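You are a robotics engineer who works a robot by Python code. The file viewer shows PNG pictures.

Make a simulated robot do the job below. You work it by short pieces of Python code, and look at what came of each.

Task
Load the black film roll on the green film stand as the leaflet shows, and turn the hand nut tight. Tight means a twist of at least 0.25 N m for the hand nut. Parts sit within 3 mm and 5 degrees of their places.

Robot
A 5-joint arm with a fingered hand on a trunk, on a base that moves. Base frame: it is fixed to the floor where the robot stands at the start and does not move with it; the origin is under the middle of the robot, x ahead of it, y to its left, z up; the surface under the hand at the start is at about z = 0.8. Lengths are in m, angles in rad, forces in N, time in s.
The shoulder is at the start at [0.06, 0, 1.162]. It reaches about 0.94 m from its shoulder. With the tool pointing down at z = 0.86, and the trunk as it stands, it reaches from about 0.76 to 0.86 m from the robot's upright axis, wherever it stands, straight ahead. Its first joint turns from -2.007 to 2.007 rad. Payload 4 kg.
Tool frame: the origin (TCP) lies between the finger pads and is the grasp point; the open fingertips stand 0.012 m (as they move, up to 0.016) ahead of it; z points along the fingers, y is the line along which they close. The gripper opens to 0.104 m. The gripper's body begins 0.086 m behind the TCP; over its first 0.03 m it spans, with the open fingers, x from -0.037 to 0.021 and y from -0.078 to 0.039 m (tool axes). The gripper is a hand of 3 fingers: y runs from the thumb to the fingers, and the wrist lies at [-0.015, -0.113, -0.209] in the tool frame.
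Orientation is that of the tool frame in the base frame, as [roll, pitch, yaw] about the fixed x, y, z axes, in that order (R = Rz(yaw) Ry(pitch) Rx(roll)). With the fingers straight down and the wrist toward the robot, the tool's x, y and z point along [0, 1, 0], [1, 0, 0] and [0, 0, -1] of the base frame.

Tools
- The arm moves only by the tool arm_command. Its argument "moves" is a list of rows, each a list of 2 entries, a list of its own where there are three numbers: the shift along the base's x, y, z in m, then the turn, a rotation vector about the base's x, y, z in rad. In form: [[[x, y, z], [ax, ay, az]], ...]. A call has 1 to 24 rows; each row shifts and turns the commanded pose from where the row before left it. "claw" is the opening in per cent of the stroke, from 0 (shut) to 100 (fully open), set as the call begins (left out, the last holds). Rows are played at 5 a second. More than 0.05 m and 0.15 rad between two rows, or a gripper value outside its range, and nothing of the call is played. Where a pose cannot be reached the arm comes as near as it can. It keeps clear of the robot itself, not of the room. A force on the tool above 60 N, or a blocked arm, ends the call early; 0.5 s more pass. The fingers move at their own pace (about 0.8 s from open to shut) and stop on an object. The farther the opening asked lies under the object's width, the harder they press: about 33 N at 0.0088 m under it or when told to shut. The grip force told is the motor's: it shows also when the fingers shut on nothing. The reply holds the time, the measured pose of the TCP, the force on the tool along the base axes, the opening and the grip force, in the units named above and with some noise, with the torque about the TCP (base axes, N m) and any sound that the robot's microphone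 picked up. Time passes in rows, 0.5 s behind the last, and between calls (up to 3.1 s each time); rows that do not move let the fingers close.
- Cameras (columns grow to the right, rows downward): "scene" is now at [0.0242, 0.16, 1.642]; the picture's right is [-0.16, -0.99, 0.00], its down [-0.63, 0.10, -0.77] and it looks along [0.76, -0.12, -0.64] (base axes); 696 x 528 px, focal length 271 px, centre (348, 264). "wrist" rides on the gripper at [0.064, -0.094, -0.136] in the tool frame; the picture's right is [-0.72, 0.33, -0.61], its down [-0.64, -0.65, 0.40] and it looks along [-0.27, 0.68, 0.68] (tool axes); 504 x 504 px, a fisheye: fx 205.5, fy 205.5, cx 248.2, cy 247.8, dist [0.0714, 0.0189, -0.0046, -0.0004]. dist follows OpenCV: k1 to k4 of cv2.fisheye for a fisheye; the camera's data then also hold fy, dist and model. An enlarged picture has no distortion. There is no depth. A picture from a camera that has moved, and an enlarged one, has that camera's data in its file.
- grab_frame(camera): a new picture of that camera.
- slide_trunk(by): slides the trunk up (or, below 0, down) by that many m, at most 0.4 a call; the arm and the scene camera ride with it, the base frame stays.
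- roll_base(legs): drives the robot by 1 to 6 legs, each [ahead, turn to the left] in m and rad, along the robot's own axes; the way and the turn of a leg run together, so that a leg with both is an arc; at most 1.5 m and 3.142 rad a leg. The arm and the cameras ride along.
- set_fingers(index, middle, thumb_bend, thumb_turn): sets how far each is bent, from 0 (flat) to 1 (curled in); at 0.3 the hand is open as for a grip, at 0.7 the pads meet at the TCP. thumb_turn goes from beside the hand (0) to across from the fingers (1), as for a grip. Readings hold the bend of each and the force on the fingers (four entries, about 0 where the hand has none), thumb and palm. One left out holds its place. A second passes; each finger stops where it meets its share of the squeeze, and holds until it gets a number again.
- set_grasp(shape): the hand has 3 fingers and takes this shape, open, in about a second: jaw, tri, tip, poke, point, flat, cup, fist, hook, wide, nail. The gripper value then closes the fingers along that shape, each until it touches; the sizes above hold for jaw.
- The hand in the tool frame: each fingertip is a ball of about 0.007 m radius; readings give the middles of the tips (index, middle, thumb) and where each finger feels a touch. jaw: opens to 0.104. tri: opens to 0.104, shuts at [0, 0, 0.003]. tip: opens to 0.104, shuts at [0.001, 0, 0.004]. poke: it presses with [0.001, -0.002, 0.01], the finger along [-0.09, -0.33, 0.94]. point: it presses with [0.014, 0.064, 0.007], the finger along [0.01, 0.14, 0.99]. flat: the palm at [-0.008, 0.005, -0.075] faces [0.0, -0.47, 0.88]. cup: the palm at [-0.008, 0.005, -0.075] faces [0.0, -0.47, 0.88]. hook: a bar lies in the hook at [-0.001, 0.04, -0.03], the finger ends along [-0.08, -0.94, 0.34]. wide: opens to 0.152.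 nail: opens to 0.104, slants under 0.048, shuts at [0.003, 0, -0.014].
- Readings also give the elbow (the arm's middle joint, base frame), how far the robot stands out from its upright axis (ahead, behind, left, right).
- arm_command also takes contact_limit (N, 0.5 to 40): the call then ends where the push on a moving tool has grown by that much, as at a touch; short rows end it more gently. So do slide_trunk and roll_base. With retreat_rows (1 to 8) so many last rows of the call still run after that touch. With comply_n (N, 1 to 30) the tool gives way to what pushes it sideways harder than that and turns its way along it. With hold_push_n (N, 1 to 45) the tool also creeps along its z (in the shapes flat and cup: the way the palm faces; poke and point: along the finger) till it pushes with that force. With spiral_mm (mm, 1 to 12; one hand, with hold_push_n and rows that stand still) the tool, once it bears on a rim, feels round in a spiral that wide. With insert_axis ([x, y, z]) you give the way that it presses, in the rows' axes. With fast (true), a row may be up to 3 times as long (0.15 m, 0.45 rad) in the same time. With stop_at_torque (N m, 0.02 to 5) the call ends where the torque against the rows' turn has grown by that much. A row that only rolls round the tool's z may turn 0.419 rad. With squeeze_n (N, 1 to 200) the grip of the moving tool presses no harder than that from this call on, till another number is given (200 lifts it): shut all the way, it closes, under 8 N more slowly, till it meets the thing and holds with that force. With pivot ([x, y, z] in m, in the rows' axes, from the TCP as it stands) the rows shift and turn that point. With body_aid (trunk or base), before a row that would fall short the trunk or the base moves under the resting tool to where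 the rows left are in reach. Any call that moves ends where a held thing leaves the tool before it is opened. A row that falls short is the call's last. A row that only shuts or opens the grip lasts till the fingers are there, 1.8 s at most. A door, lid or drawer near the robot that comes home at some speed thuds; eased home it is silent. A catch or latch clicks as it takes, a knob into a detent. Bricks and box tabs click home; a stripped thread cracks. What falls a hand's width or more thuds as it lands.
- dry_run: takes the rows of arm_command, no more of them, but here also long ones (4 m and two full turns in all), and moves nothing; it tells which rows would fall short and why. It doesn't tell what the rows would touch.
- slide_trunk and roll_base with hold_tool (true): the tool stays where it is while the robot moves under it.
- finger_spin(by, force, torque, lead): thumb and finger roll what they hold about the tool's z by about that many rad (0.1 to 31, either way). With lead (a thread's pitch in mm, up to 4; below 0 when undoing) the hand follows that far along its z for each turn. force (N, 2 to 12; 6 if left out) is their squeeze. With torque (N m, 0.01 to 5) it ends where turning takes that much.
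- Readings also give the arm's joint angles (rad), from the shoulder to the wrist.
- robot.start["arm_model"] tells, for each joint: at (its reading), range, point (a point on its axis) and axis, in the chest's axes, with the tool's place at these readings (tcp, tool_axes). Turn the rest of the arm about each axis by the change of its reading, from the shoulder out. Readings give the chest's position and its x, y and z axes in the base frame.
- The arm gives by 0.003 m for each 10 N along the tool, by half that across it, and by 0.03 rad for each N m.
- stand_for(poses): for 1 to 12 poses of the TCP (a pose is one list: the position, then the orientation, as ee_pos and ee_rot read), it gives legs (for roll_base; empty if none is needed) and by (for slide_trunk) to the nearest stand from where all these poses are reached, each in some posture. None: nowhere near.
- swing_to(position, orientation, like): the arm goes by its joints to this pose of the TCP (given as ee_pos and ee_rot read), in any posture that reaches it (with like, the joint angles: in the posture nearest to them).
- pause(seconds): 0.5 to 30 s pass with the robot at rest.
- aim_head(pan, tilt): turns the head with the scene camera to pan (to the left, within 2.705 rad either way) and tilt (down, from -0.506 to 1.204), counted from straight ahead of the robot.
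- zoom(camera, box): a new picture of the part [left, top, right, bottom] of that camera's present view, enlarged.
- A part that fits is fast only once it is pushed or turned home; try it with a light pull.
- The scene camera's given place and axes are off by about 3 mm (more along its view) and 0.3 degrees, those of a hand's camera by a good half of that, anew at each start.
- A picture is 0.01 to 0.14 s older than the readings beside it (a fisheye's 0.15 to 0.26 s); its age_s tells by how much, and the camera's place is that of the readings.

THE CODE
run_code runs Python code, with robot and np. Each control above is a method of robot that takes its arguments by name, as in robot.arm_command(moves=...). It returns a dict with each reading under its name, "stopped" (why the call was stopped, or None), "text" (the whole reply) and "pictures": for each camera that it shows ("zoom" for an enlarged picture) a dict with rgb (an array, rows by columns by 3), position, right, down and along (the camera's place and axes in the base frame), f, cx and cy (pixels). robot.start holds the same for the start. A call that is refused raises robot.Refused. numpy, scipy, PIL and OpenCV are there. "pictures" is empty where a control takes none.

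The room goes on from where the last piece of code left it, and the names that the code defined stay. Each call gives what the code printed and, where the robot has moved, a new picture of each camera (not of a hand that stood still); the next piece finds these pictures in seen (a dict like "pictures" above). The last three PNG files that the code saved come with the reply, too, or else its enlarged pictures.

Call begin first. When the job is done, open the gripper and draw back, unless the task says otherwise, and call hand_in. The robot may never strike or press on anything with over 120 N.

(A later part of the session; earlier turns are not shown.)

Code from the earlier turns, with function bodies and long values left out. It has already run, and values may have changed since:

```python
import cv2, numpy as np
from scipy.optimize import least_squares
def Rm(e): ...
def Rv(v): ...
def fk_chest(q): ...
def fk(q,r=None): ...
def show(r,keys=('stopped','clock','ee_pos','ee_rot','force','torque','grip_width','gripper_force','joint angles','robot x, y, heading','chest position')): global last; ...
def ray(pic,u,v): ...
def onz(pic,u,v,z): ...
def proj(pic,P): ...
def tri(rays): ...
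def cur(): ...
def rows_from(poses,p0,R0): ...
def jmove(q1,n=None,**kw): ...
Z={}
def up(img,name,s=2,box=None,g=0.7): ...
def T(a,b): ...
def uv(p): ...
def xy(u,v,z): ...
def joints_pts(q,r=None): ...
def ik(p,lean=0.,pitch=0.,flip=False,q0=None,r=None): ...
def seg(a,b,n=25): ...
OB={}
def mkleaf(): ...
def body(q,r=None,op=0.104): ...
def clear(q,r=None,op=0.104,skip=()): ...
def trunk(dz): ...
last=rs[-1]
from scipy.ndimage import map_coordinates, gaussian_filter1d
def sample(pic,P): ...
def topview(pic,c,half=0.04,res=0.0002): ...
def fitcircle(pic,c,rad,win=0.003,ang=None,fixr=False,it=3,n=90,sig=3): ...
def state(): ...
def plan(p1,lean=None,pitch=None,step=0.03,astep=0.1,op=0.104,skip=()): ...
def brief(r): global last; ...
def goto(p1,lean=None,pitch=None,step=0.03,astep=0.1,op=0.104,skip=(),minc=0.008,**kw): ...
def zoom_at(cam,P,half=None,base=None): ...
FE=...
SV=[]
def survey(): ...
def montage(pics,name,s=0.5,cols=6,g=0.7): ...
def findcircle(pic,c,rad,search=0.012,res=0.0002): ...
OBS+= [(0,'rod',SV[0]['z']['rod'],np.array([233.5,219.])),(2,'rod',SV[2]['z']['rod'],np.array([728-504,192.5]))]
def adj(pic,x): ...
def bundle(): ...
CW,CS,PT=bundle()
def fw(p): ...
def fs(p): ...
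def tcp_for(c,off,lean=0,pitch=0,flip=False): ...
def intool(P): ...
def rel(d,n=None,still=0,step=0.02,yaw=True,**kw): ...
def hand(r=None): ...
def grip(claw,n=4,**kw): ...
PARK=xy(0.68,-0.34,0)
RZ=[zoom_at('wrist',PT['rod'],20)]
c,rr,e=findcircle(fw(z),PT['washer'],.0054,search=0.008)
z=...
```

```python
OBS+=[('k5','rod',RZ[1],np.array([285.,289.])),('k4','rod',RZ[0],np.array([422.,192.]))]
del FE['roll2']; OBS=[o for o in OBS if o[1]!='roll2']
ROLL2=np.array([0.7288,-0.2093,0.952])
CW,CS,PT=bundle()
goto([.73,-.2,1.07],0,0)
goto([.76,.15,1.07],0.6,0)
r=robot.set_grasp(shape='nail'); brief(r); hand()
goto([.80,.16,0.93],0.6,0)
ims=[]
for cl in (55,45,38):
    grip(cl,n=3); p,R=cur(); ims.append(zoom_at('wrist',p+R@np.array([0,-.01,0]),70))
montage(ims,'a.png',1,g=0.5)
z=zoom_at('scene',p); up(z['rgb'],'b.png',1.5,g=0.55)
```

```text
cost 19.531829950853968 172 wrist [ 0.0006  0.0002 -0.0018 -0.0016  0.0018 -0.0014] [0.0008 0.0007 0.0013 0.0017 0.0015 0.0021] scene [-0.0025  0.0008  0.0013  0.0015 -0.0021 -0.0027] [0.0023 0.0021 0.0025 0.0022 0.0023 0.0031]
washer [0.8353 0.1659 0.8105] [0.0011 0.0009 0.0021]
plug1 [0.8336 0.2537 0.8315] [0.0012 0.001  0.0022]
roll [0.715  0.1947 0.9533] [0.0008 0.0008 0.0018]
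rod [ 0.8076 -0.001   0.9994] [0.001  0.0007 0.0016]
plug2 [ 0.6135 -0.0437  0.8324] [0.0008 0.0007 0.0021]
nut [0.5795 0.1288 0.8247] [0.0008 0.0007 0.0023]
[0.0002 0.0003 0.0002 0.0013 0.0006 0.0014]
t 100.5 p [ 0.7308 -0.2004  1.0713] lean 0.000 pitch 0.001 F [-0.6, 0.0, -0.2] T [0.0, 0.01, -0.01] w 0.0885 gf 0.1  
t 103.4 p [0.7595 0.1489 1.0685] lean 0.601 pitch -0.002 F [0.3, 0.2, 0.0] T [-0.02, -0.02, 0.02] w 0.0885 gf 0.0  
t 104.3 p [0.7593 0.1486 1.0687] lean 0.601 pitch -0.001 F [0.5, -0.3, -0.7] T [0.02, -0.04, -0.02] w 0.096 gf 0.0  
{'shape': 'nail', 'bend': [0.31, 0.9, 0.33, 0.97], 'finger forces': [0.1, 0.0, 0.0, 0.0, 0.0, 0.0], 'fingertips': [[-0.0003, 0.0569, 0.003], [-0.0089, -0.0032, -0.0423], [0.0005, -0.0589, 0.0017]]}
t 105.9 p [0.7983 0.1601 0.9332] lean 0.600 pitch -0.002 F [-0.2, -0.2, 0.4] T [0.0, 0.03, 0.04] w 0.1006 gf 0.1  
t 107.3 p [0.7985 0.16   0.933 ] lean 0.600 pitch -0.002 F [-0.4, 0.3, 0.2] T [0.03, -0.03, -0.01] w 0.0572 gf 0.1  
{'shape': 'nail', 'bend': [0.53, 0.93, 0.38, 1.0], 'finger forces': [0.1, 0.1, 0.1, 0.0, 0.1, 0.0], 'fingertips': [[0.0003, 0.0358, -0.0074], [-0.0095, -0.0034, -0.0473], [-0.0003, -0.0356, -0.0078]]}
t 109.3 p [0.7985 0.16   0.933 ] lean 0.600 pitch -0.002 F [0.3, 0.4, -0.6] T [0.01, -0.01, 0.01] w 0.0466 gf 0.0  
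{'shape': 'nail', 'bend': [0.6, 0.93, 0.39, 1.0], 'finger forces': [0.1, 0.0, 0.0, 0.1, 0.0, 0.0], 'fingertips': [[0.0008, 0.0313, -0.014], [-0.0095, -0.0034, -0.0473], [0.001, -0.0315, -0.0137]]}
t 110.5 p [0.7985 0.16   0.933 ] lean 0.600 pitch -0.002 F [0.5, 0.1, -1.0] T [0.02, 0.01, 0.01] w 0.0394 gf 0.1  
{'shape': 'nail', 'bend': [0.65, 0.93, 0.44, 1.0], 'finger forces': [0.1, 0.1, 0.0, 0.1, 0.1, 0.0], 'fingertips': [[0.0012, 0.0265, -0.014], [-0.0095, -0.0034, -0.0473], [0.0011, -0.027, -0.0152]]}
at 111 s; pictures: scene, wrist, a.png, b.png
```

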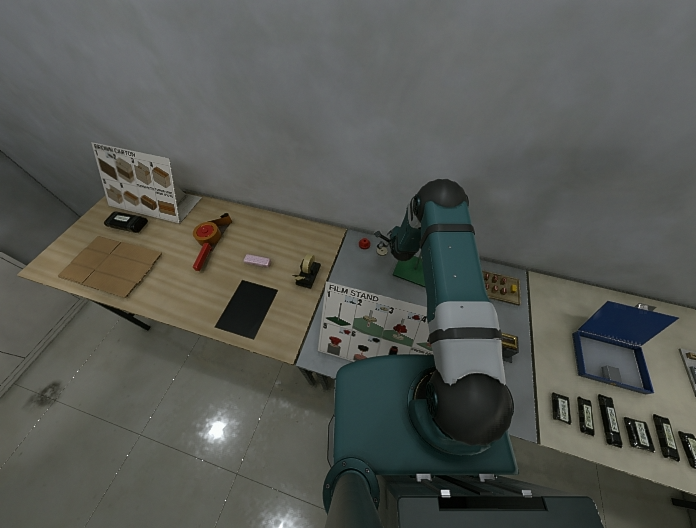

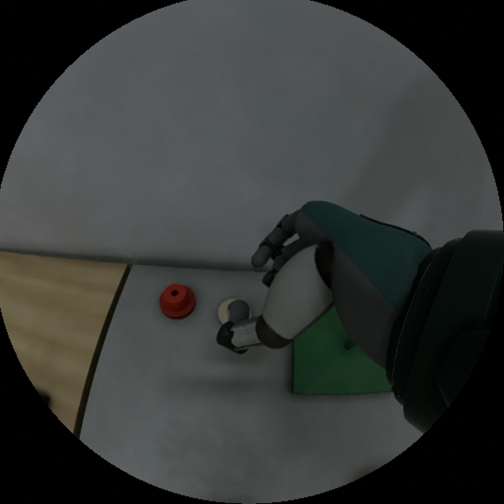

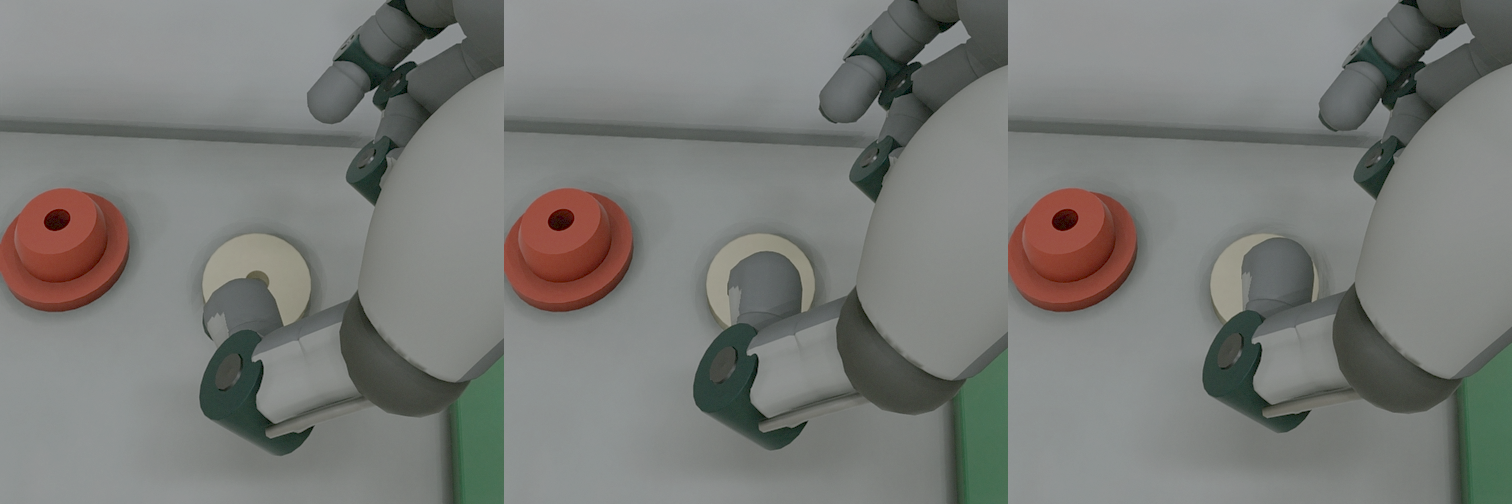

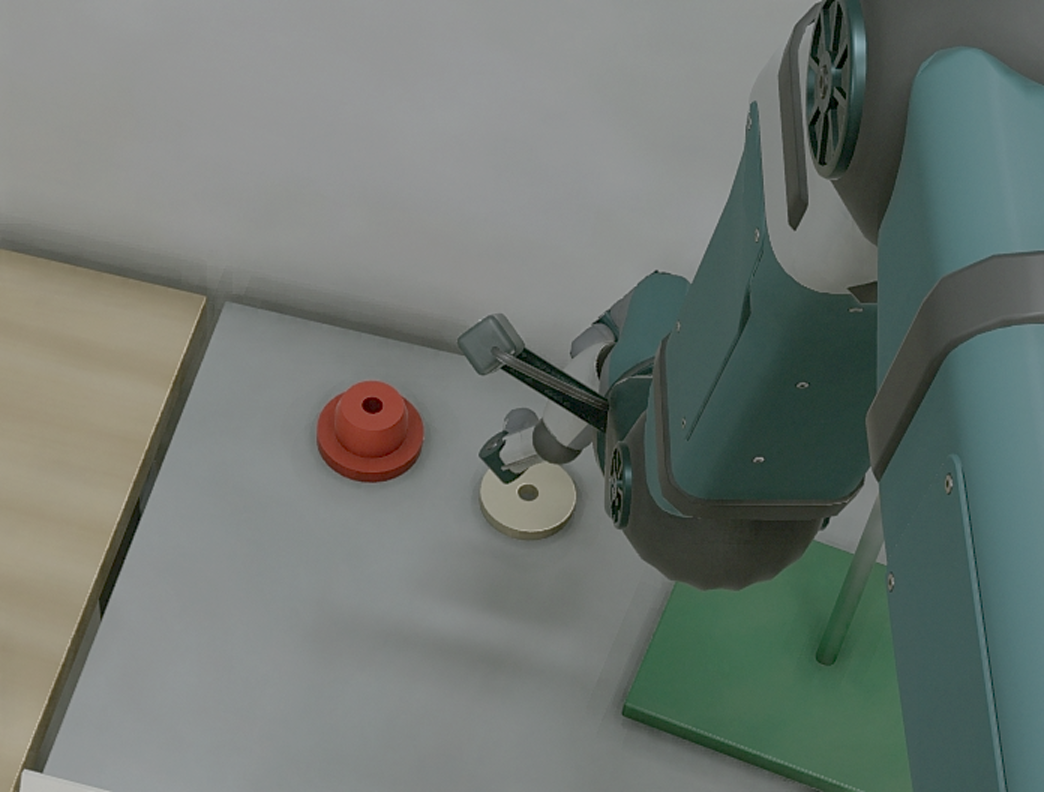

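```python
def profile(pic,c,name,half=0.04,zlo=-0.045,zhi=0.02,res=0.0001):
    # view on a vertical plane through c, facing the camera
    d=np.array(c)-pic['position']; d[2]=0; d/=np.linalg.norm(d); s=np.array([d[1],-d[0],0])
    return d,s
def edge_z(pic,c,rad,z0,z1,dang=0.5):
    d=np.array(pic['position'])-c; a0=np.arctan2(d[1],d[0]); th=a0+np.linspace(-dang,dang,25); zz=np.arange(z0,z1,0.0001)
    Pp=np.stack([np.repeat((c[0]+rad*np.cos(th))[:,None],len(zz),1),np.repeat((c[1]+rad*np.sin(th))[:,None],len(zz),1),np.repeat((c[2]+zz)[None],25,0)],-1)
    I=sample(pic,Pp).mean(0); G=np.linalg.norm(gaussian_filter1d(I,2,axis=0,order=1),axis=1)
    return [(round(zz[i],4),round(G[i],1)) for i in range(1,len(G)-1) if G[i]>G[i-1] and G[i]>=G[i+1] and G[i]>0.5]
for pic in (fw(RZ[0]),fs(Z['p3']),fw(SV[3]['z']['washer'])):
    c,rr,e=findcircle(pic,PT['washer'],.0054,search=0.008); c2,r2,e=fitcircle(pic,c,.0238,win=.001); print(c,rr,c2,r2,edge_z(pic,c,r2,-0.012,0.003))
pic=fs(z); c,rr,e=findcircle(pic,PT['plug1'],.0054,search=0.008); print(c,rr,fitcircle(pic,c,.016,win=.001))
for rad in (.0185,.027,.028): print(rad,edge_z(pic,c,rad,-0.04,0.003))
r=robot.set_grasp(shape='tip'); brief(r); hand()
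ims=[]
for cl in (62,52,44):
    grip(cl,n=3); p,R=cur(); ims.append(zoom_at('wrist',p+R@np.array([0,-.01,0]),70))
montage(ims,'a.png',1,g=0.5)
```

```text
[0.8341 0.1652 0.8105] 0.005339514602014092 [0.834  0.1651 0.8105] 0.02391042380178345 [(np.float64(-0.0102), np.float64(1.1)), (np.float64(-0.008), np.float64(6.9)), (np.float64(-0.007), np.float64(2.4)), (np.float64(-0.0036), np.float64(0.7)), (np.float64(-0.0027), np.float64(0.6)), (np.float64(-0.0002), np.float64(8.1))]
[0.8356 0.1651 0.8105] 0.00528683697187369 [0.8355 0.1651 0.8105] 0.023953267462585526 [(np.float64(-0.008), np.float64(1.9)), (np.float64(-0.0001), np.float64(7.4)), (np.float64(0.0018), np.float64(1.1))]
[0.8365 0.1647 0.8105] 0.005382875461568759 [0.8365 0.1646 0.8105] 0.02399462237659572 [(np.float64(-0.0081), np.float64(2.3)), (np.float64(-0.0069), np.float64(1.3)), (np.float64(-0.0002), np.float64(5.7)), (np.float64(0.0022), np.float64(1.1))]
[0.8336 0.2526 0.8315] 0.00532315893289128 (array([0.8335, 0.2525, 0.8315]), np.float64(0.015953555869650523), 0.00012418382477813114)
0.0185 [(np.float64(-0.0393), np.float64(0.6)), (np.float64(-0.0327), np.float64(2.2)), (np.float64(-0.0202), np.float64(1.2))]
0.027 [(np.float64(-0.0297), np.float64(4.3)), (np.float64(-0.0273), np.float64(0.6)), (np.float64(-0.0208), np.float64(2.2)), (np.float64(-0.008), np.float64(0.8))]
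0.028 [(np.float64(-0.0282), np.float64(4.3)), (np.float64(-0.0259), np.float64(0.6)), (np.float64(-0.0194), np.float64(2.2)), (np.float64(-0.0067), np.float64(0.8))]
t 111.4 p [0.7985 0.16   0.933 ] lean 0.600 pitch -0.002 F [0.6, -0.2, 0.2] T [-0.01, 0.04, 0.02] w 0.0948 gf 0.1  
{'shape': 'tip', 'bend': [0.32, 0.93, 0.35, 0.99], 'finger forces': [0.0, 0.0, 0.0, 0.1, 0.0, 0.1], 'fingertips': [[-0.001, 0.0562, 0.0036], [-0.0095, -0.0034, -0.0473], [0.0, -0.0567, 0.0022]]}
t 113.5 p [0.7985 0.16   0.933 ] lean 0.600 pitch -0.002 F [-1.0, 0.3, -0.4] T [-0.02, -0.02, 0.01] w 0.0646 gf 0.1  
{'shape': 'tip', 'bend': [0.45, 0.93, 0.45, 1.0], 'finger forces': [0.0, 0.0, 0.1, 0.0, 0.0, 0.0], 'fingertips': [[-0.0002, 0.039, 0.0034], [-0.0095, -0.0034, -0.0473], [0.0001, -0.04, 0.0026]]}
t 114.7 p [0.7985 0.16   0.933 ] lean 0.600 pitch -0.002 F [-0.3, 0.0, -0.2] T [-0.01, 0.0, 0.01] w 0.0532 gf 0.0  
{'shape': 'tip', 'bend': [0.49, 0.93, 0.5, 1.0], 'finger forces': [0.0, 0.1, 0.1, 0.0, 0.0, 0.1], 'fingertips': [[-0.0006, 0.0341, 0.0037], [-0.0095, -0.0034, -0.0473], [-0.0002, -0.0346, 0.0021]]}
t 115.7 p [0.7985 0.16   0.933 ] lean 0.600 pitch -0.002 F [-0.7, 0.2, -0.1] T [-0.01, -0.03, 0.02] w 0.0462 gf 0.0  
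{'shape': 'tip', 'bend': [0.52, 0.93, 0.51, 1.0], 'finger forces': [0.1, 0.0, 0.1, 0.1, 0.1, 0.0], 'fingertips': [[0.0001, 0.0299, 0.0039], [-0.0095, -0.0034, -0.0473], [-0.0002, -0.0301, 0.0034]]}
at 116 s; pictures: scene, wrist, a.png
```

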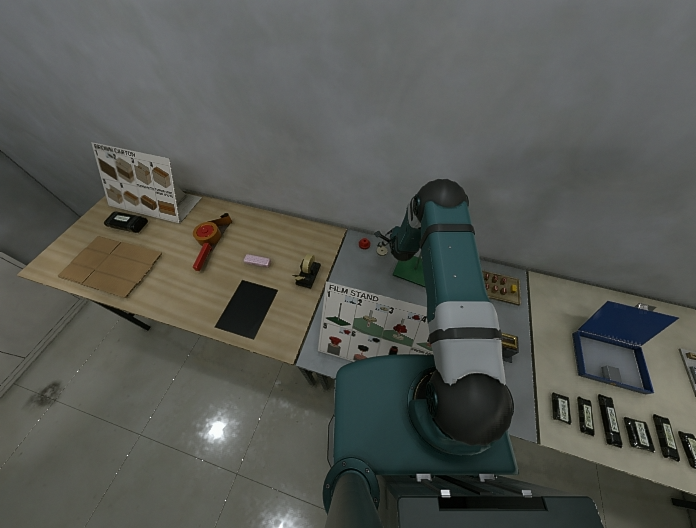

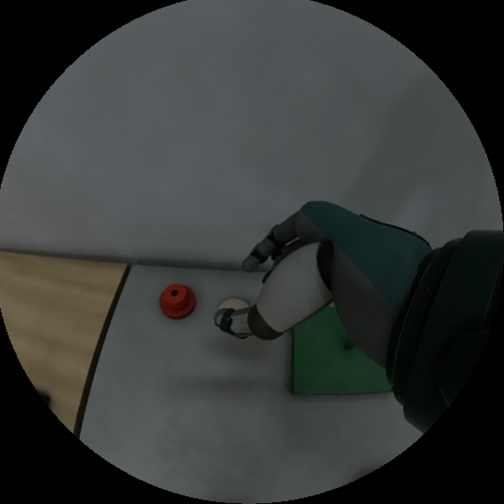

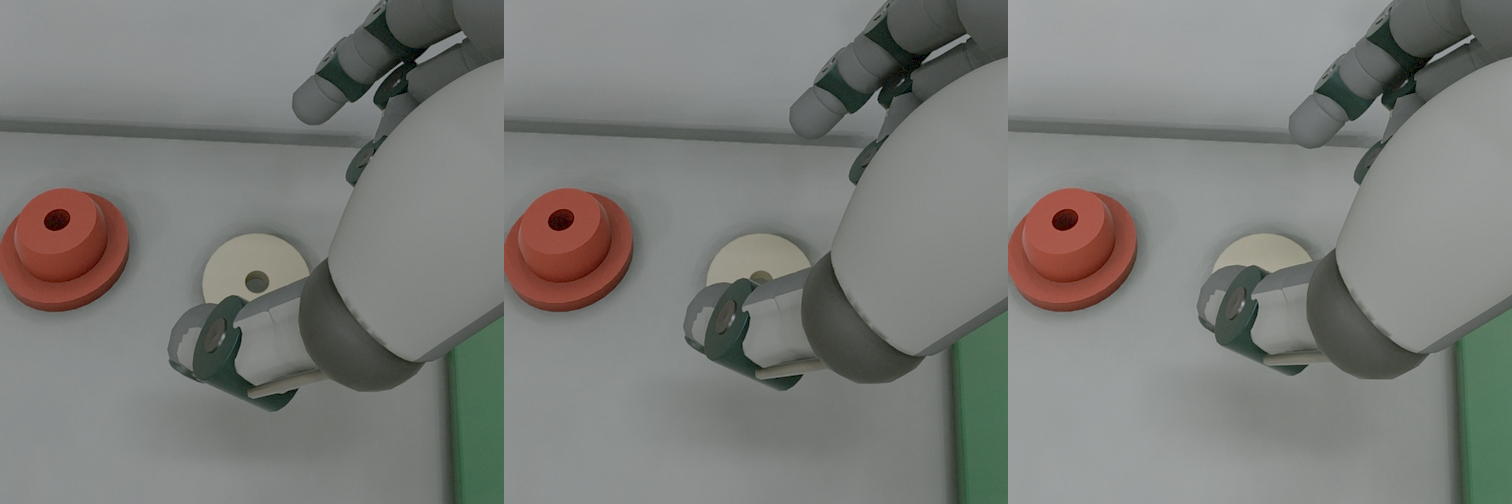

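```python
LEAN=0.6
grip(57,n=3)
PIN=np.array([0,0,0.0033])
p=tcp_for([.8353,.1655,.835],PIN,LEAN)
goto(p,LEAN,0,op=.06)
def meas(name,c0,rad,half=40,search=0.008,save=None,cam='wrist'):
    z=zoom_at(cam,c0,half if cam=='wrist' else None); pic=fw(z) if cam=='wrist' else fs(z)
    c,rr,e=findcircle(pic,c0,rad,search=search); p,R=cur(); d=c-(p+R@PIN)
    yh=R[:,1].copy(); yh[2]=0; yh/=np.linalg.norm(yh); xh=np.array([-yh[1],yh[0],0])
    print(name,cam,c,'r %.5f e %.5f'%(rr,e),'rel pinch',d,'(across %.4f along %.4f)'%(d@xh,d@yh))
    if save:
        im=z['rgb'].copy(); th=np.linspace(0,6.28,16)
        for a in proj(pic,c+rr*np.stack([np.cos(th),np.sin(th),0*th],1)): cv2.circle(im,(int(a[0]),int(a[1])),1,(0,255,0),-1)
        for t in last['fingertips']:
            a=proj(pic,p+R@np.array(t))[0]; cv2.circle(im,(int(a[0]),int(a[1])),3,(255,0,255),-1)
        up(im,save,1.6,g=0.55)
    return c,pic
c,pic=meas('washer',PT['washer'],.0054,half=70,save='a.png')
print(fitcircle(pic,c,.024,win=.001))
c2,pic2=meas('washer',PT['washer'],.0054,save='b.png',cam='scene')
```

```text
t 116.9 p [0.7985 0.16   0.933 ] lean 0.600 pitch -0.002 F [0.3, 0.0, -0.6] T [-0.03, -0.01, -0.04] w 0.0568 gf 0.0  
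{'shape': 'tip', 'bend': [0.47, 0.93, 0.49, 1.0], 'finger forces': [0.0, 0.0, 0.0, 0.1, 0.0, 0.0], 'fingertips': [[0.0001, 0.0363, 0.0039], [-0.0095, -0.0034, -0.0473], [0.0, -0.0373, 0.0026]]}
t 118.3 p [0.8343 0.1639 0.8356] lean 0.598 pitch 0.005 F [-0.3, 0.4, -0.4] T [0.01, -0.01, -0.02] w 0.0569 gf 0.1  
washer wrist [0.8351 0.1647 0.8105] r 0.00537 e 0.00004 rel pinch [ 0.0005 -0.0011 -0.0224] (across -0.0010 along 0.0007)
(array([0.8351, 0.1646, 0.8105]), np.float64(0.024003439301766936), 9.024166423639464e-05)
washer scene [0.8278 0.1699 0.8105] r 0.00550 e 0.00031 rel pinch [-0.0069  0.0042 -0.0224] (across 0.0029 along -0.0075)
at 118 s; pictures: scene, wrist, a.png, b.png
```

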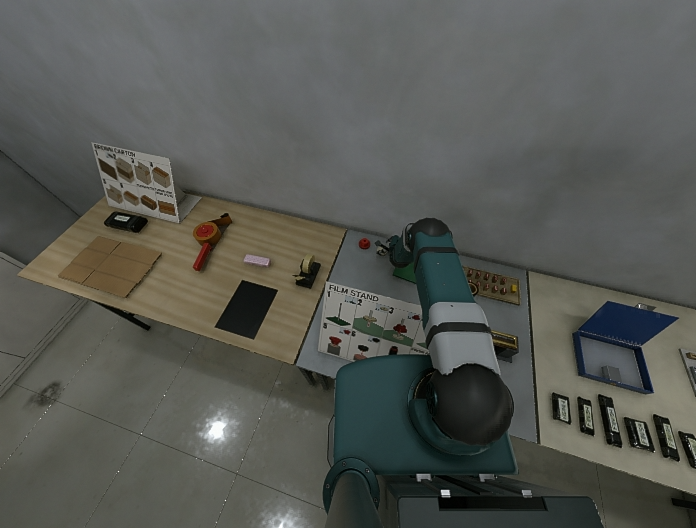

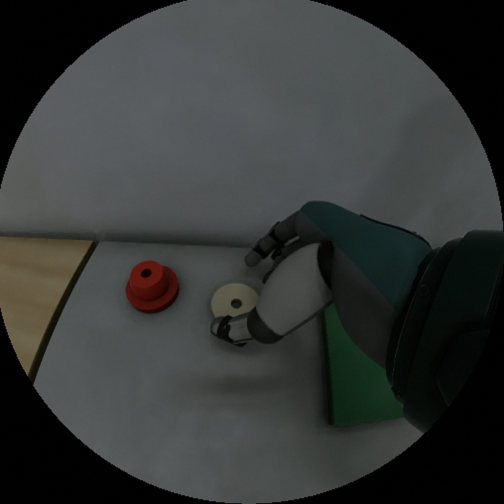

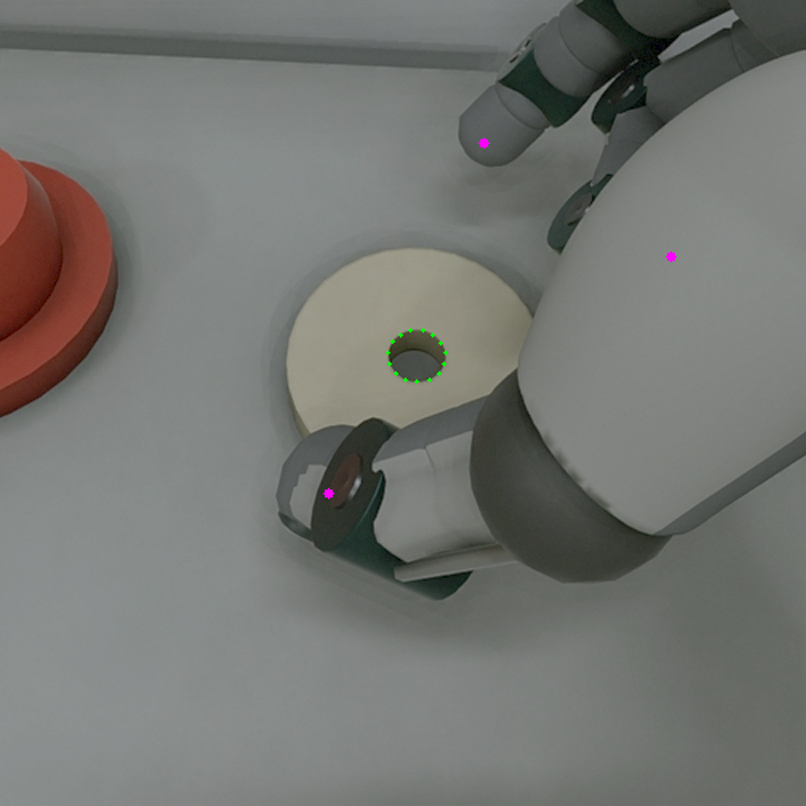

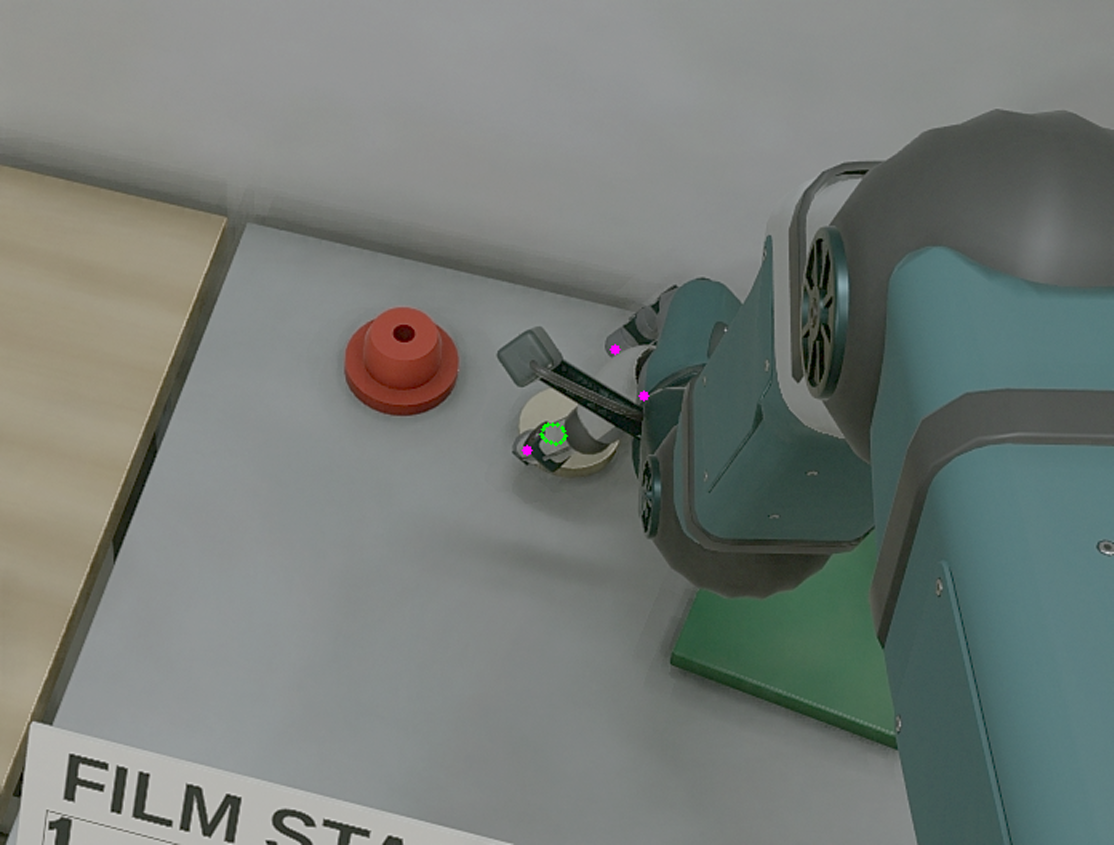

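```python
rel([0.0005,-0.001,-0.016],contact_limit=3)
r=rel([0,0,-0.012],step=0.001,contact_limit=2); hand()
c,pic=meas('washer',PT['washer'],.0054,half=70,save='a.png')
print(fitcircle(pic,c,.024,win=.001))
```

```text
t 119.4 p [0.8364 0.1633 0.8187] lean 0.596 pitch 0.005 F [0.5, -0.4, 0.5] T [-0.03, -0.01, 0.0] w 0.0569 gf 0.2  
t 121.9 p [0.8351 0.1632 0.8127] lean 0.598 pitch 0.005 F [1.0, -1.7, 1.4] T [-0.03, 0.09, 0.02] w 0.0599 gf 0.0 STOP:stopped in row 10: the force on the tool changed by as much as was asked; the commanded pose now lies on the row's line, as far along as the tool got 
{'shape': 'tip', 'bend': [0.47, 0.93, 0.45, 1.0], 'finger forces': [0.1, 0.0, 0.0, 0.1, 1.5, 0.0], 'fingertips': [[0.0001, 0.0363, 0.0039], [-0.0095, -0.0034, -0.0473], [0.0007, -0.037, 0.0032]], 'touch': [None, None, [-0.0053, -0.041, 0.0123]]}
washer wrist [0.8339 0.1657 0.8105] r 0.00534 e 0.00004 rel pinch [-0.0016  0.0007  0.0005] (across 0.0004 along -0.0017)
(array([0.8338, 0.1656, 0.8105]), np.float64(0.02386548816030785), 6.0984962710215404e-05)
at 122 s; pictures: scene, wrist, a.png
```

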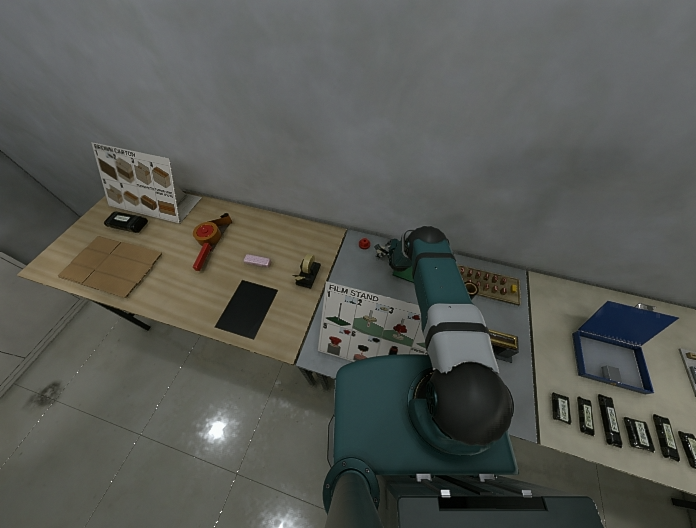

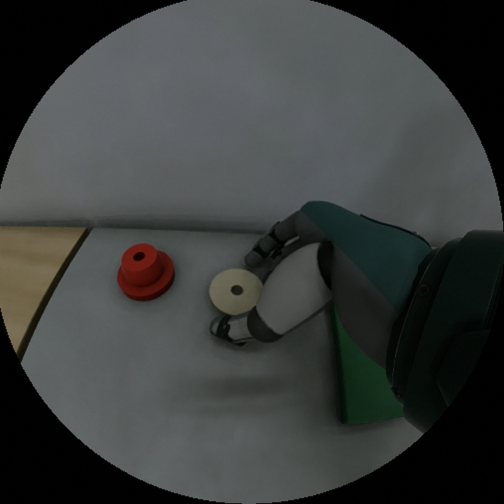

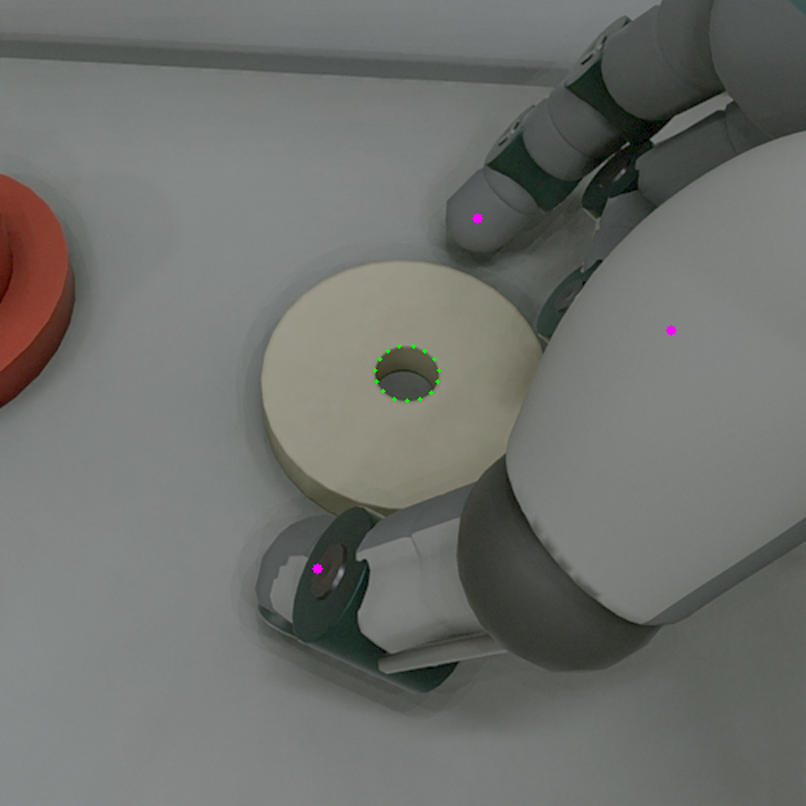

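```python
rel([0,0,-0.0005],still=1)
grip(0,n=5,squeeze_n=5)
c,pic=meas('washer',PT['washer'],.0054,half=70,save='a.png')
print(fitcircle(pic,c,.024,win=.001))
```

```text
t 122.5 p [0.8352 0.1631 0.8125] lean 0.598 pitch 0.002 F [-0.1, 0.9, 1.1] T [-0.01, 0.08, -0.01] w 0.0594 gf 0.1  
t 124.2 p [0.835  0.163  0.8123] lean 0.598 pitch 0.002 F [-0.6, -0.8, 2.1] T [-0.02, 0.01, -0.01] w 0.0405 gf 5.2  
{'shape': 'tip', 'bend': [0.57, 0.96, 0.53, 1.0], 'finger forces': [5.6, 0.1, 0.0, 0.0, 5.6, 0.0], 'fingertips': [[0.0002, 0.0228, 0.0042], [-0.0094, -0.0039, -0.0513], [0.0006, -0.0336, 0.0037]], 'touch': [[-0.0006, 0.0192, 0.0056], None, [-0.0004, -0.0288, 0.0051]]}
washer wrist [0.8296 0.166  0.8105] r 0.00533 e 0.00002 rel pinch [-0.0058  0.0012  0.0009] (across 0.0001 along -0.0059)
(array([0.8294, 0.166 , 0.8105]), np.float64(0.023805126759137245), 0.00010561896447743024)
at 124 s; pictures: scene, wrist, a.png
```

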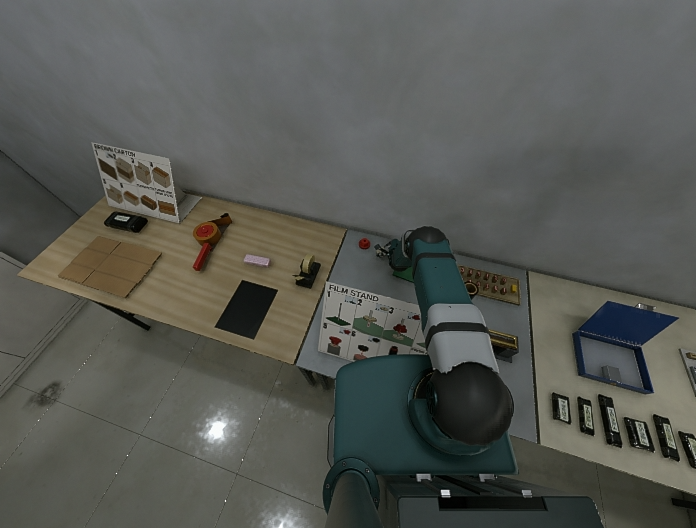

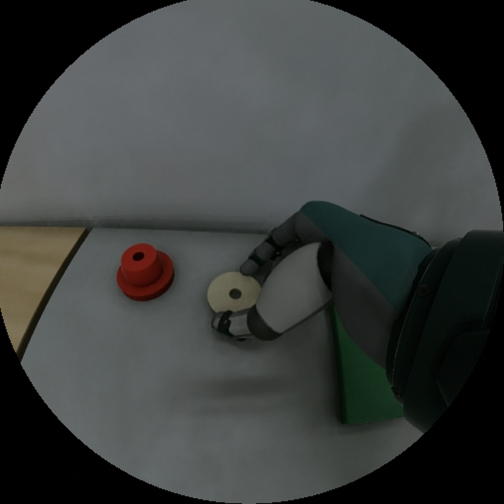

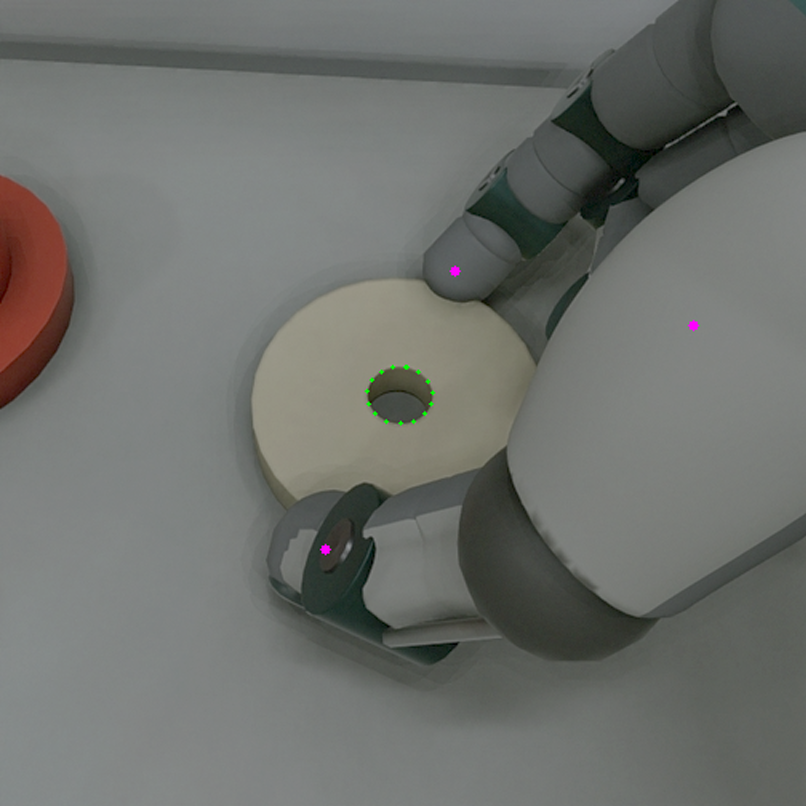

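```python
rel([0,0,0.012],step=0.003,still=2); hand()
p,R=cur(); c0=p+R@np.array([0,-0.0048,0.0053])
c,pic=meas('washer',c0,.0054,half=70,save='a.png')
print(fitcircle(pic,c,.024,win=.001))
brief(robot.pause(seconds=2)); hand()
c,pic=meas('washer',c0,.0054,half=70)
```

```text
t 125.5 p [0.8355 0.1626 0.8243] lean 0.596 pitch 0.005 F [0.4, -0.4, 0.1] T [-0.02, 0.03, 0.02] w 0.0397 gf 2.7  
{'shape': 'tip', 'bend': [0.57, 0.98, 0.52, 1.0], 'finger forces': [3.5, 0.0, 0.0, 0.0, 3.2, 0.1], 'fingertips': [[0.0002, 0.0228, 0.0042], [-0.0087, -0.0035, -0.0538], [-0.0001, -0.033, 0.0022]], 'touch': [[-0.0009, 0.0183, 0.0051], None, [-0.0013, -0.0278, 0.0045]]}
washer wrist [0.8318 0.1662 0.8199] r 0.00542 e 0.00004 rel pinch [-0.004   0.0018 -0.0017] (across 0.0010 along -0.0043)
(array([0.8316, 0.166 , 0.8199]), np.float64(0.024284037374910243), 0.0001211778199895399)
t 127.5 p [0.8354 0.1627 0.8243] lean 0.596 pitch 0.005 F [-0.3, 0.7, 0.0] T [0.02, 0.0, 0.01] w 0.0397 gf 3.7  
{'shape': 'tip', 'bend': [0.57, 0.98, 0.52, 1.0], 'finger forces': [3.5, 0.0, 0.0, 0.1, 3.2, 0.0], 'fingertips': [[0.0002, 0.0228, 0.0042], [-0.0087, -0.0035, -0.0538], [-0.0001, -0.033, 0.0022]], 'touch': [[-0.0004, 0.0188, 0.005], None, [-0.0008, -0.0279, 0.0044]]}
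washer wrist [0.8318 0.1663 0.8199] r 0.00542 e 0.00004 rel pinch [-0.0039  0.0018 -0.0017] (across 0.0011 along -0.0042)
at 128 s; pictures: scene, wrist, a.png
```

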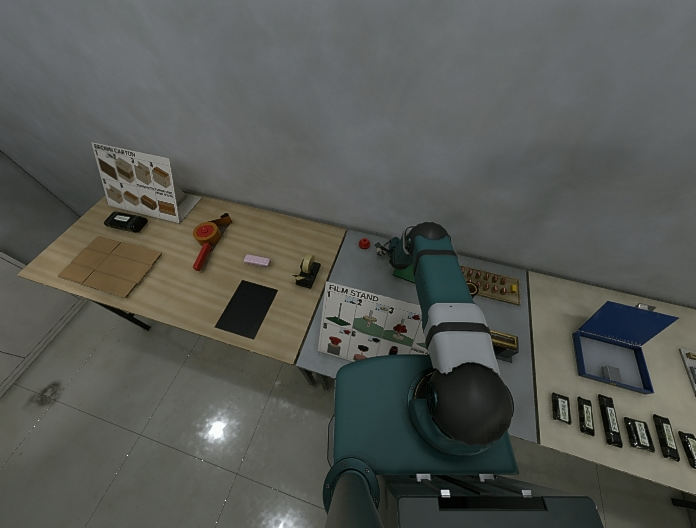

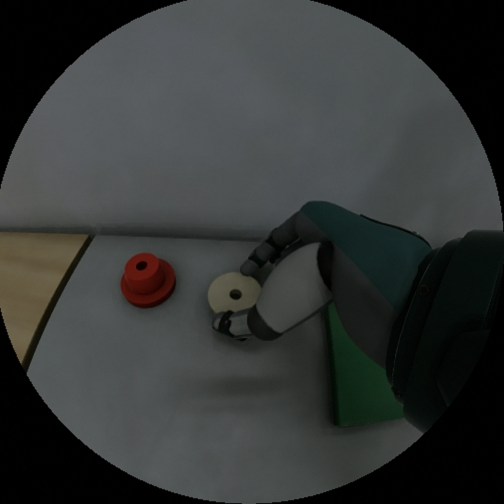

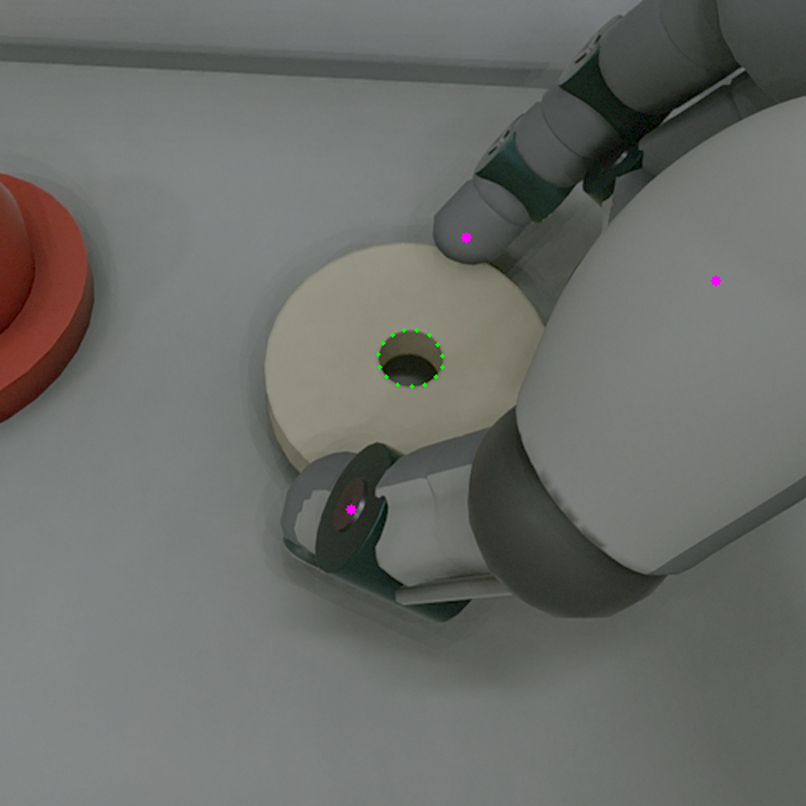

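```python
def fitpose(pics,c,circles,tilt=(0,0),win=6,it=4,fixtilt=False,save=None,minG=1.2,verbose=True):
    # circles: (radius, dz, part) part: 'all','near','far'
    if isinstance(pics,dict): pics=[pics]
    x=np.r_[c,tilt].astype(float)
    def pts(x,rad,dz,th):
        R=Rv([x[3],x[4],0]); return x[:3]+np.stack([rad*np.cos(th),rad*np.sin(th),dz+0*th],1)@R.T
    for k in range(it):
        data=[]
        for pic in pics:
            im=cv2.GaussianBlur(pic['rgb'].astype(float),(0,0),0.8)
            d=pic['position']-x[:3]; a0=np.arctan2(d[1],d[0])
            for rad,dz,part in circles:
                n=120 if rad>.01 else 48
                th={'all':np.linspace(0,2*np.pi,n,endpoint=False),'near':a0+np.linspace(-1.3,1.3,n//2),'far':a0+np.pi+np.linspace(-1.3,1.3,n//2),'far2':a0+np.pi+np.linspace(-.8,.8,n//3)}[part]
                u=proj(pic,pts(x,rad,dz,th)); t=proj(pic,pts(x,rad,dz,th+1e-3))-u; t/=np.linalg.norm(t,axis=1)[:,None]; nn=np.stack([t[:,1],-t[:,0]],1)
                s=np.arange(-win,win+.01,0.1); Q=u[:,None]+nn[:,None]*s[None,:,None]
                I=np.stack([map_coordinates(im[...,ch],[Q[...,1]-.5,Q[...,0]-.5],order=1,mode='nearest') for ch in range(3)],-1)
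                G=np.linalg.norm(gaussian_filter1d(I,6,axis=1,order=1,mode='nearest'),axis=2)*10; j=G.argmax(1); ok=(j>2)&(j<len(s)-3)&(G.max(1)>minG)
                data.append((pic,rad,dz,th[ok],Q[np.arange(len(th)),j][ok],nn[ok]))
        def f(y):
            yy=y.copy()
            if fixtilt: yy[3:]=x[3:]
            return np.concatenate([((proj(pic,pts(yy,rad,dz,th))-E)*nn).sum(1) for pic,rad,dz,th,E,nn in data if len(th)])
        s=least_squares(f,x,loss='cauchy',f_scale=0.4,x_scale=[1e-3]*3+[.02]*2); 
        x[:3]=s.x[:3]
        if not fixtilt: x[3:]=s.x[3:]
        win=max(2,win*0.6)
    if verbose: print('fit',x,'n',len(s.fun),'med res %.2f'%np.median(np.abs(s.fun)),'inl',(np.abs(s.fun)<.6).sum())
    if save:
        ims=[]
        for pic in pics:
            im=cv2.resize(pic['rgb'],None,fx=2,fy=2,interpolation=cv2.INTER_CUBIC)
            for pc,rad,dz,th,E,nn in data:
                if pc is pic and len(th):
                    for a in proj(pic,pts(x,rad,dz,th[::2])): cv2.circle(im,(int(a[0]*2),int(a[1]*2)),1,(0,255,0),-1)
            ims.append(im)
        montage(ims,save,1,g=0.55)
    return x
WC=[(.0054,0,'all'),(.024,0,'all'),(.0054,-.008,'far2')]
def held(model,off,half=45,tilt=(0,0),**kw):
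    p,R=cur(); z=fw(zoom_at('wrist',p+R@off,half)); x=fitpose(z,p+R@off,model,tilt=tilt,**kw); o=intool(x[:3]); print('in tool',o); return x,o,z
WOFF=intool(c)
x,WOFF,z=held(WC,WOFF)
goto([.82,.15,0.93],LEAN,0,op=.05,step=.02)
goto([.80,.12,1.04],LEAN,0,op=.05,step=.02)
p=tcp_for(PT['rod']+[0,0.03,0.03],WOFF,LEAN)
goto(p,LEAN,0,op=.05,step=.02); hand()
x,WOFF,z=held(WC,WOFF,half=50,save='a.png')
print(proj(z,PT['rod'])*2)
z2=fs(zoom_at('scene',PT['rod'])); up(z2['rgb'],'b.png',1.6,g=.55)
```

```text
fit [ 0.8312  0.1663  0.8208 -0.0191 -0.0129] n 149 med res 0.22 inl 115
in tool [ 0.0003 -0.0048  0.0044]
t 129.2 p [0.8225 0.15   0.9285] lean 0.604 pitch 0.004 F [0.3, 0.3, 0.2] T [0.01, 0.02, 0.02] w 0.0397 gf 3.1  
t 131.0 p [0.7987 0.1212 1.0412] lean 0.601 pitch -0.002 F [-0.3, 0.0, -0.3] T [0.02, -0.01, -0.02] w 0.0397 gf 3.2  
t 132.5 p [0.8114 0.0258 1.0336] lean 0.603 pitch -0.002 F [-0.2, -0.8, -0.1] T [0.04, 0.02, -0.02] w 0.0397 gf 3.0  
{'shape': 'tip', 'bend': [0.57, 0.98, 0.52, 1.0], 'finger forces': [3.3, 0.1, 0.0, 0.1, 2.8, 0.1], 'fingertips': [[0.0002, 0.0228, 0.0042], [-0.0087, -0.0035, -0.0538], [-0.0001, -0.033, 0.0022]], 'touch': [[-0.0015, 0.0183, 0.0049], None, [-0.001, -0.0281, 0.0057]]}
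fit [ 0.8087  0.0283  1.0265 -0.0459 -0.0008] n 148 med res 0.27 inl 106
in tool [-0.003  -0.0034  0.0066]
[[792.83   623.8351]]
at 132 s; pictures: scene, wrist, a.png, b.png
```

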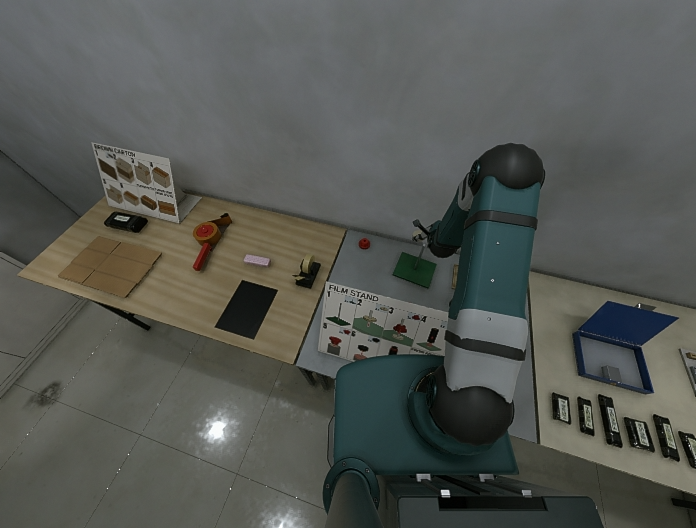

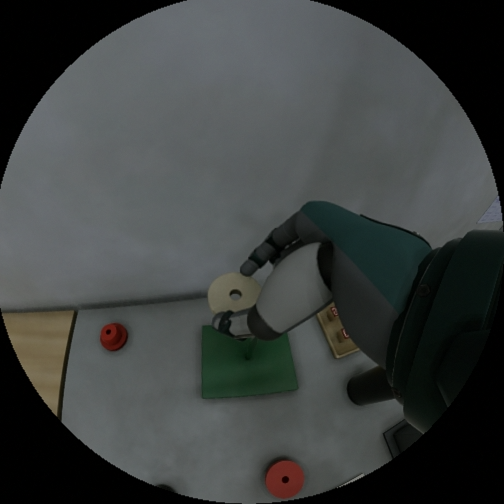

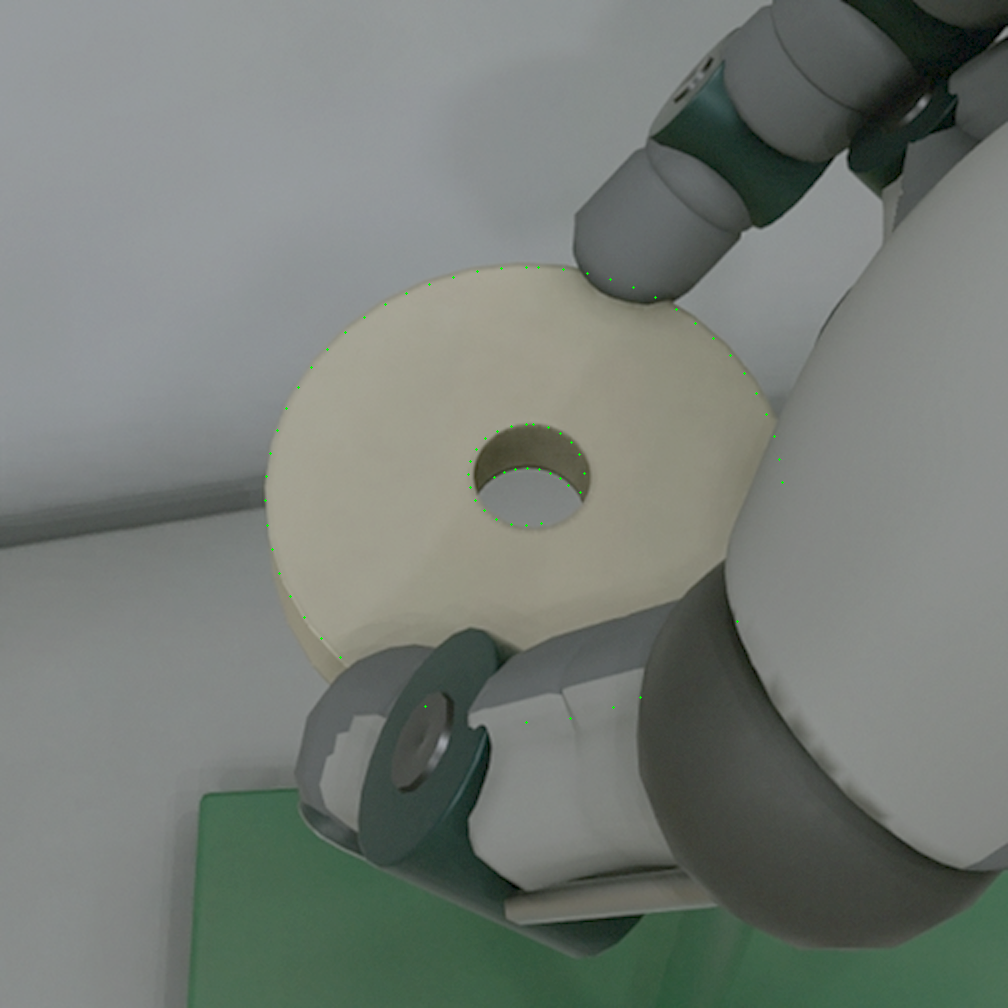

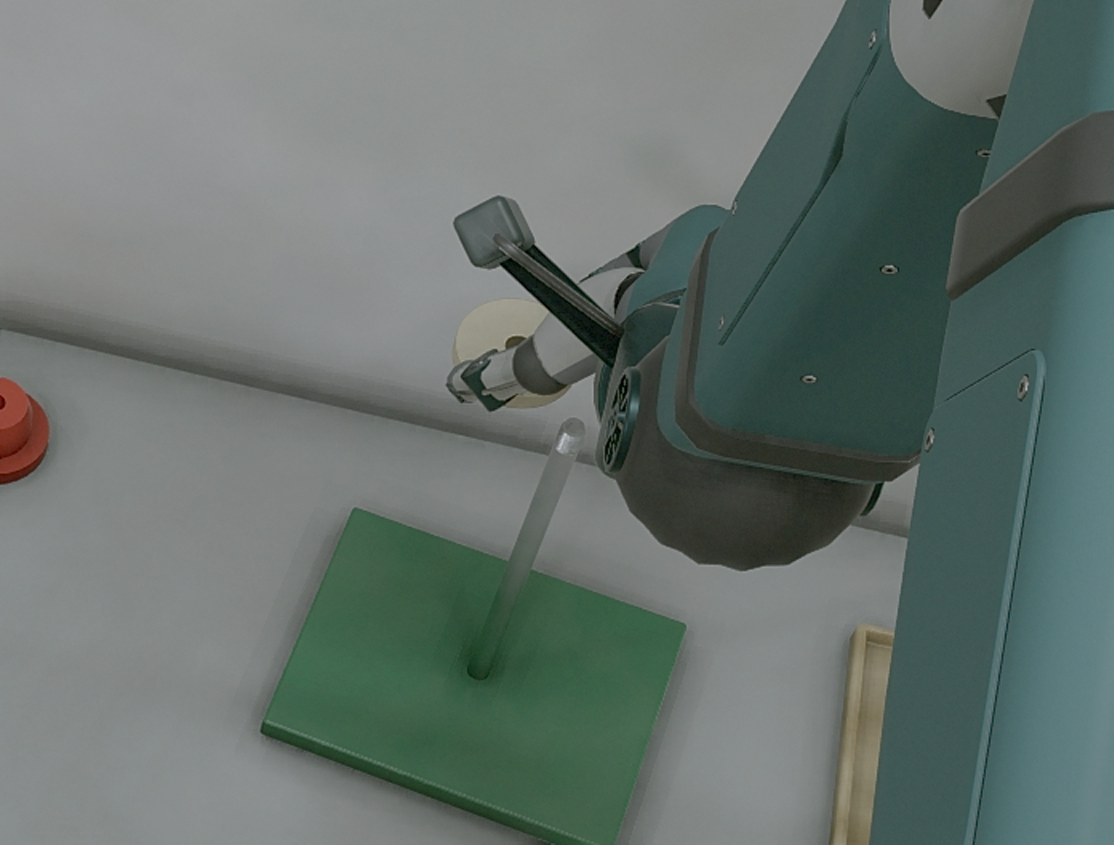

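```python
WOFF=np.array([0.0003,-0.0048,0.0044])
RO=[]
for d in ([0.0,-0.04,0.03],[0.02,-0.045,0.015],[-0.035,-0.025,0.02],[-0.045,0.0,0.02]):
    goto(tcp_for(PT['rod']+d,WOFF,LEAN),LEAN,0,op=.05,step=.015,skip=('rod',))
    RO.append(fw(zoom_at('wrist',PT['rod'],16)))
montage(RO,'a.png',1,cols=2,g=.55)
for z in RO: print(proj(z,PT['rod']),z['f'])
```

```text
t 133.9 p [ 0.81   -0.0462  1.0322] lean 0.600 pitch 0.000 F [-0.1, 0.0, 0.1] T [-0.03, 0.03, 0.02] w 0.0397 gf 3.1  
t 134.8 p [ 0.8299 -0.0518  1.0182] lean 0.598 pitch -0.000 F [-0.3, -0.2, 0.2] T [0.0, 0.02, -0.01] w 0.0397 gf 2.6  
t 136.1 p [ 0.7756 -0.0312  1.0228] lean 0.601 pitch 0.004 F [0.5, 0.0, -0.1] T [0.0, -0.02, 0.01] w 0.0397 gf 3.2  
t 136.8 p [ 0.7656 -0.0038  1.0213] lean 0.604 pitch -0.001 F [-0.7, 0.3, 0.7] T [-0.01, -0.01, -0.03] w 0.0397 gf 3.3  
[[253.8134 233.396 ]] 1880.1
[[255.3304 228.9762]] 1880.1
[[249.5895 241.537 ]] 1880.1
[[245.9443 243.332 ]] 1880.1
at 137 s; pictures: scene, wrist, a.png
```

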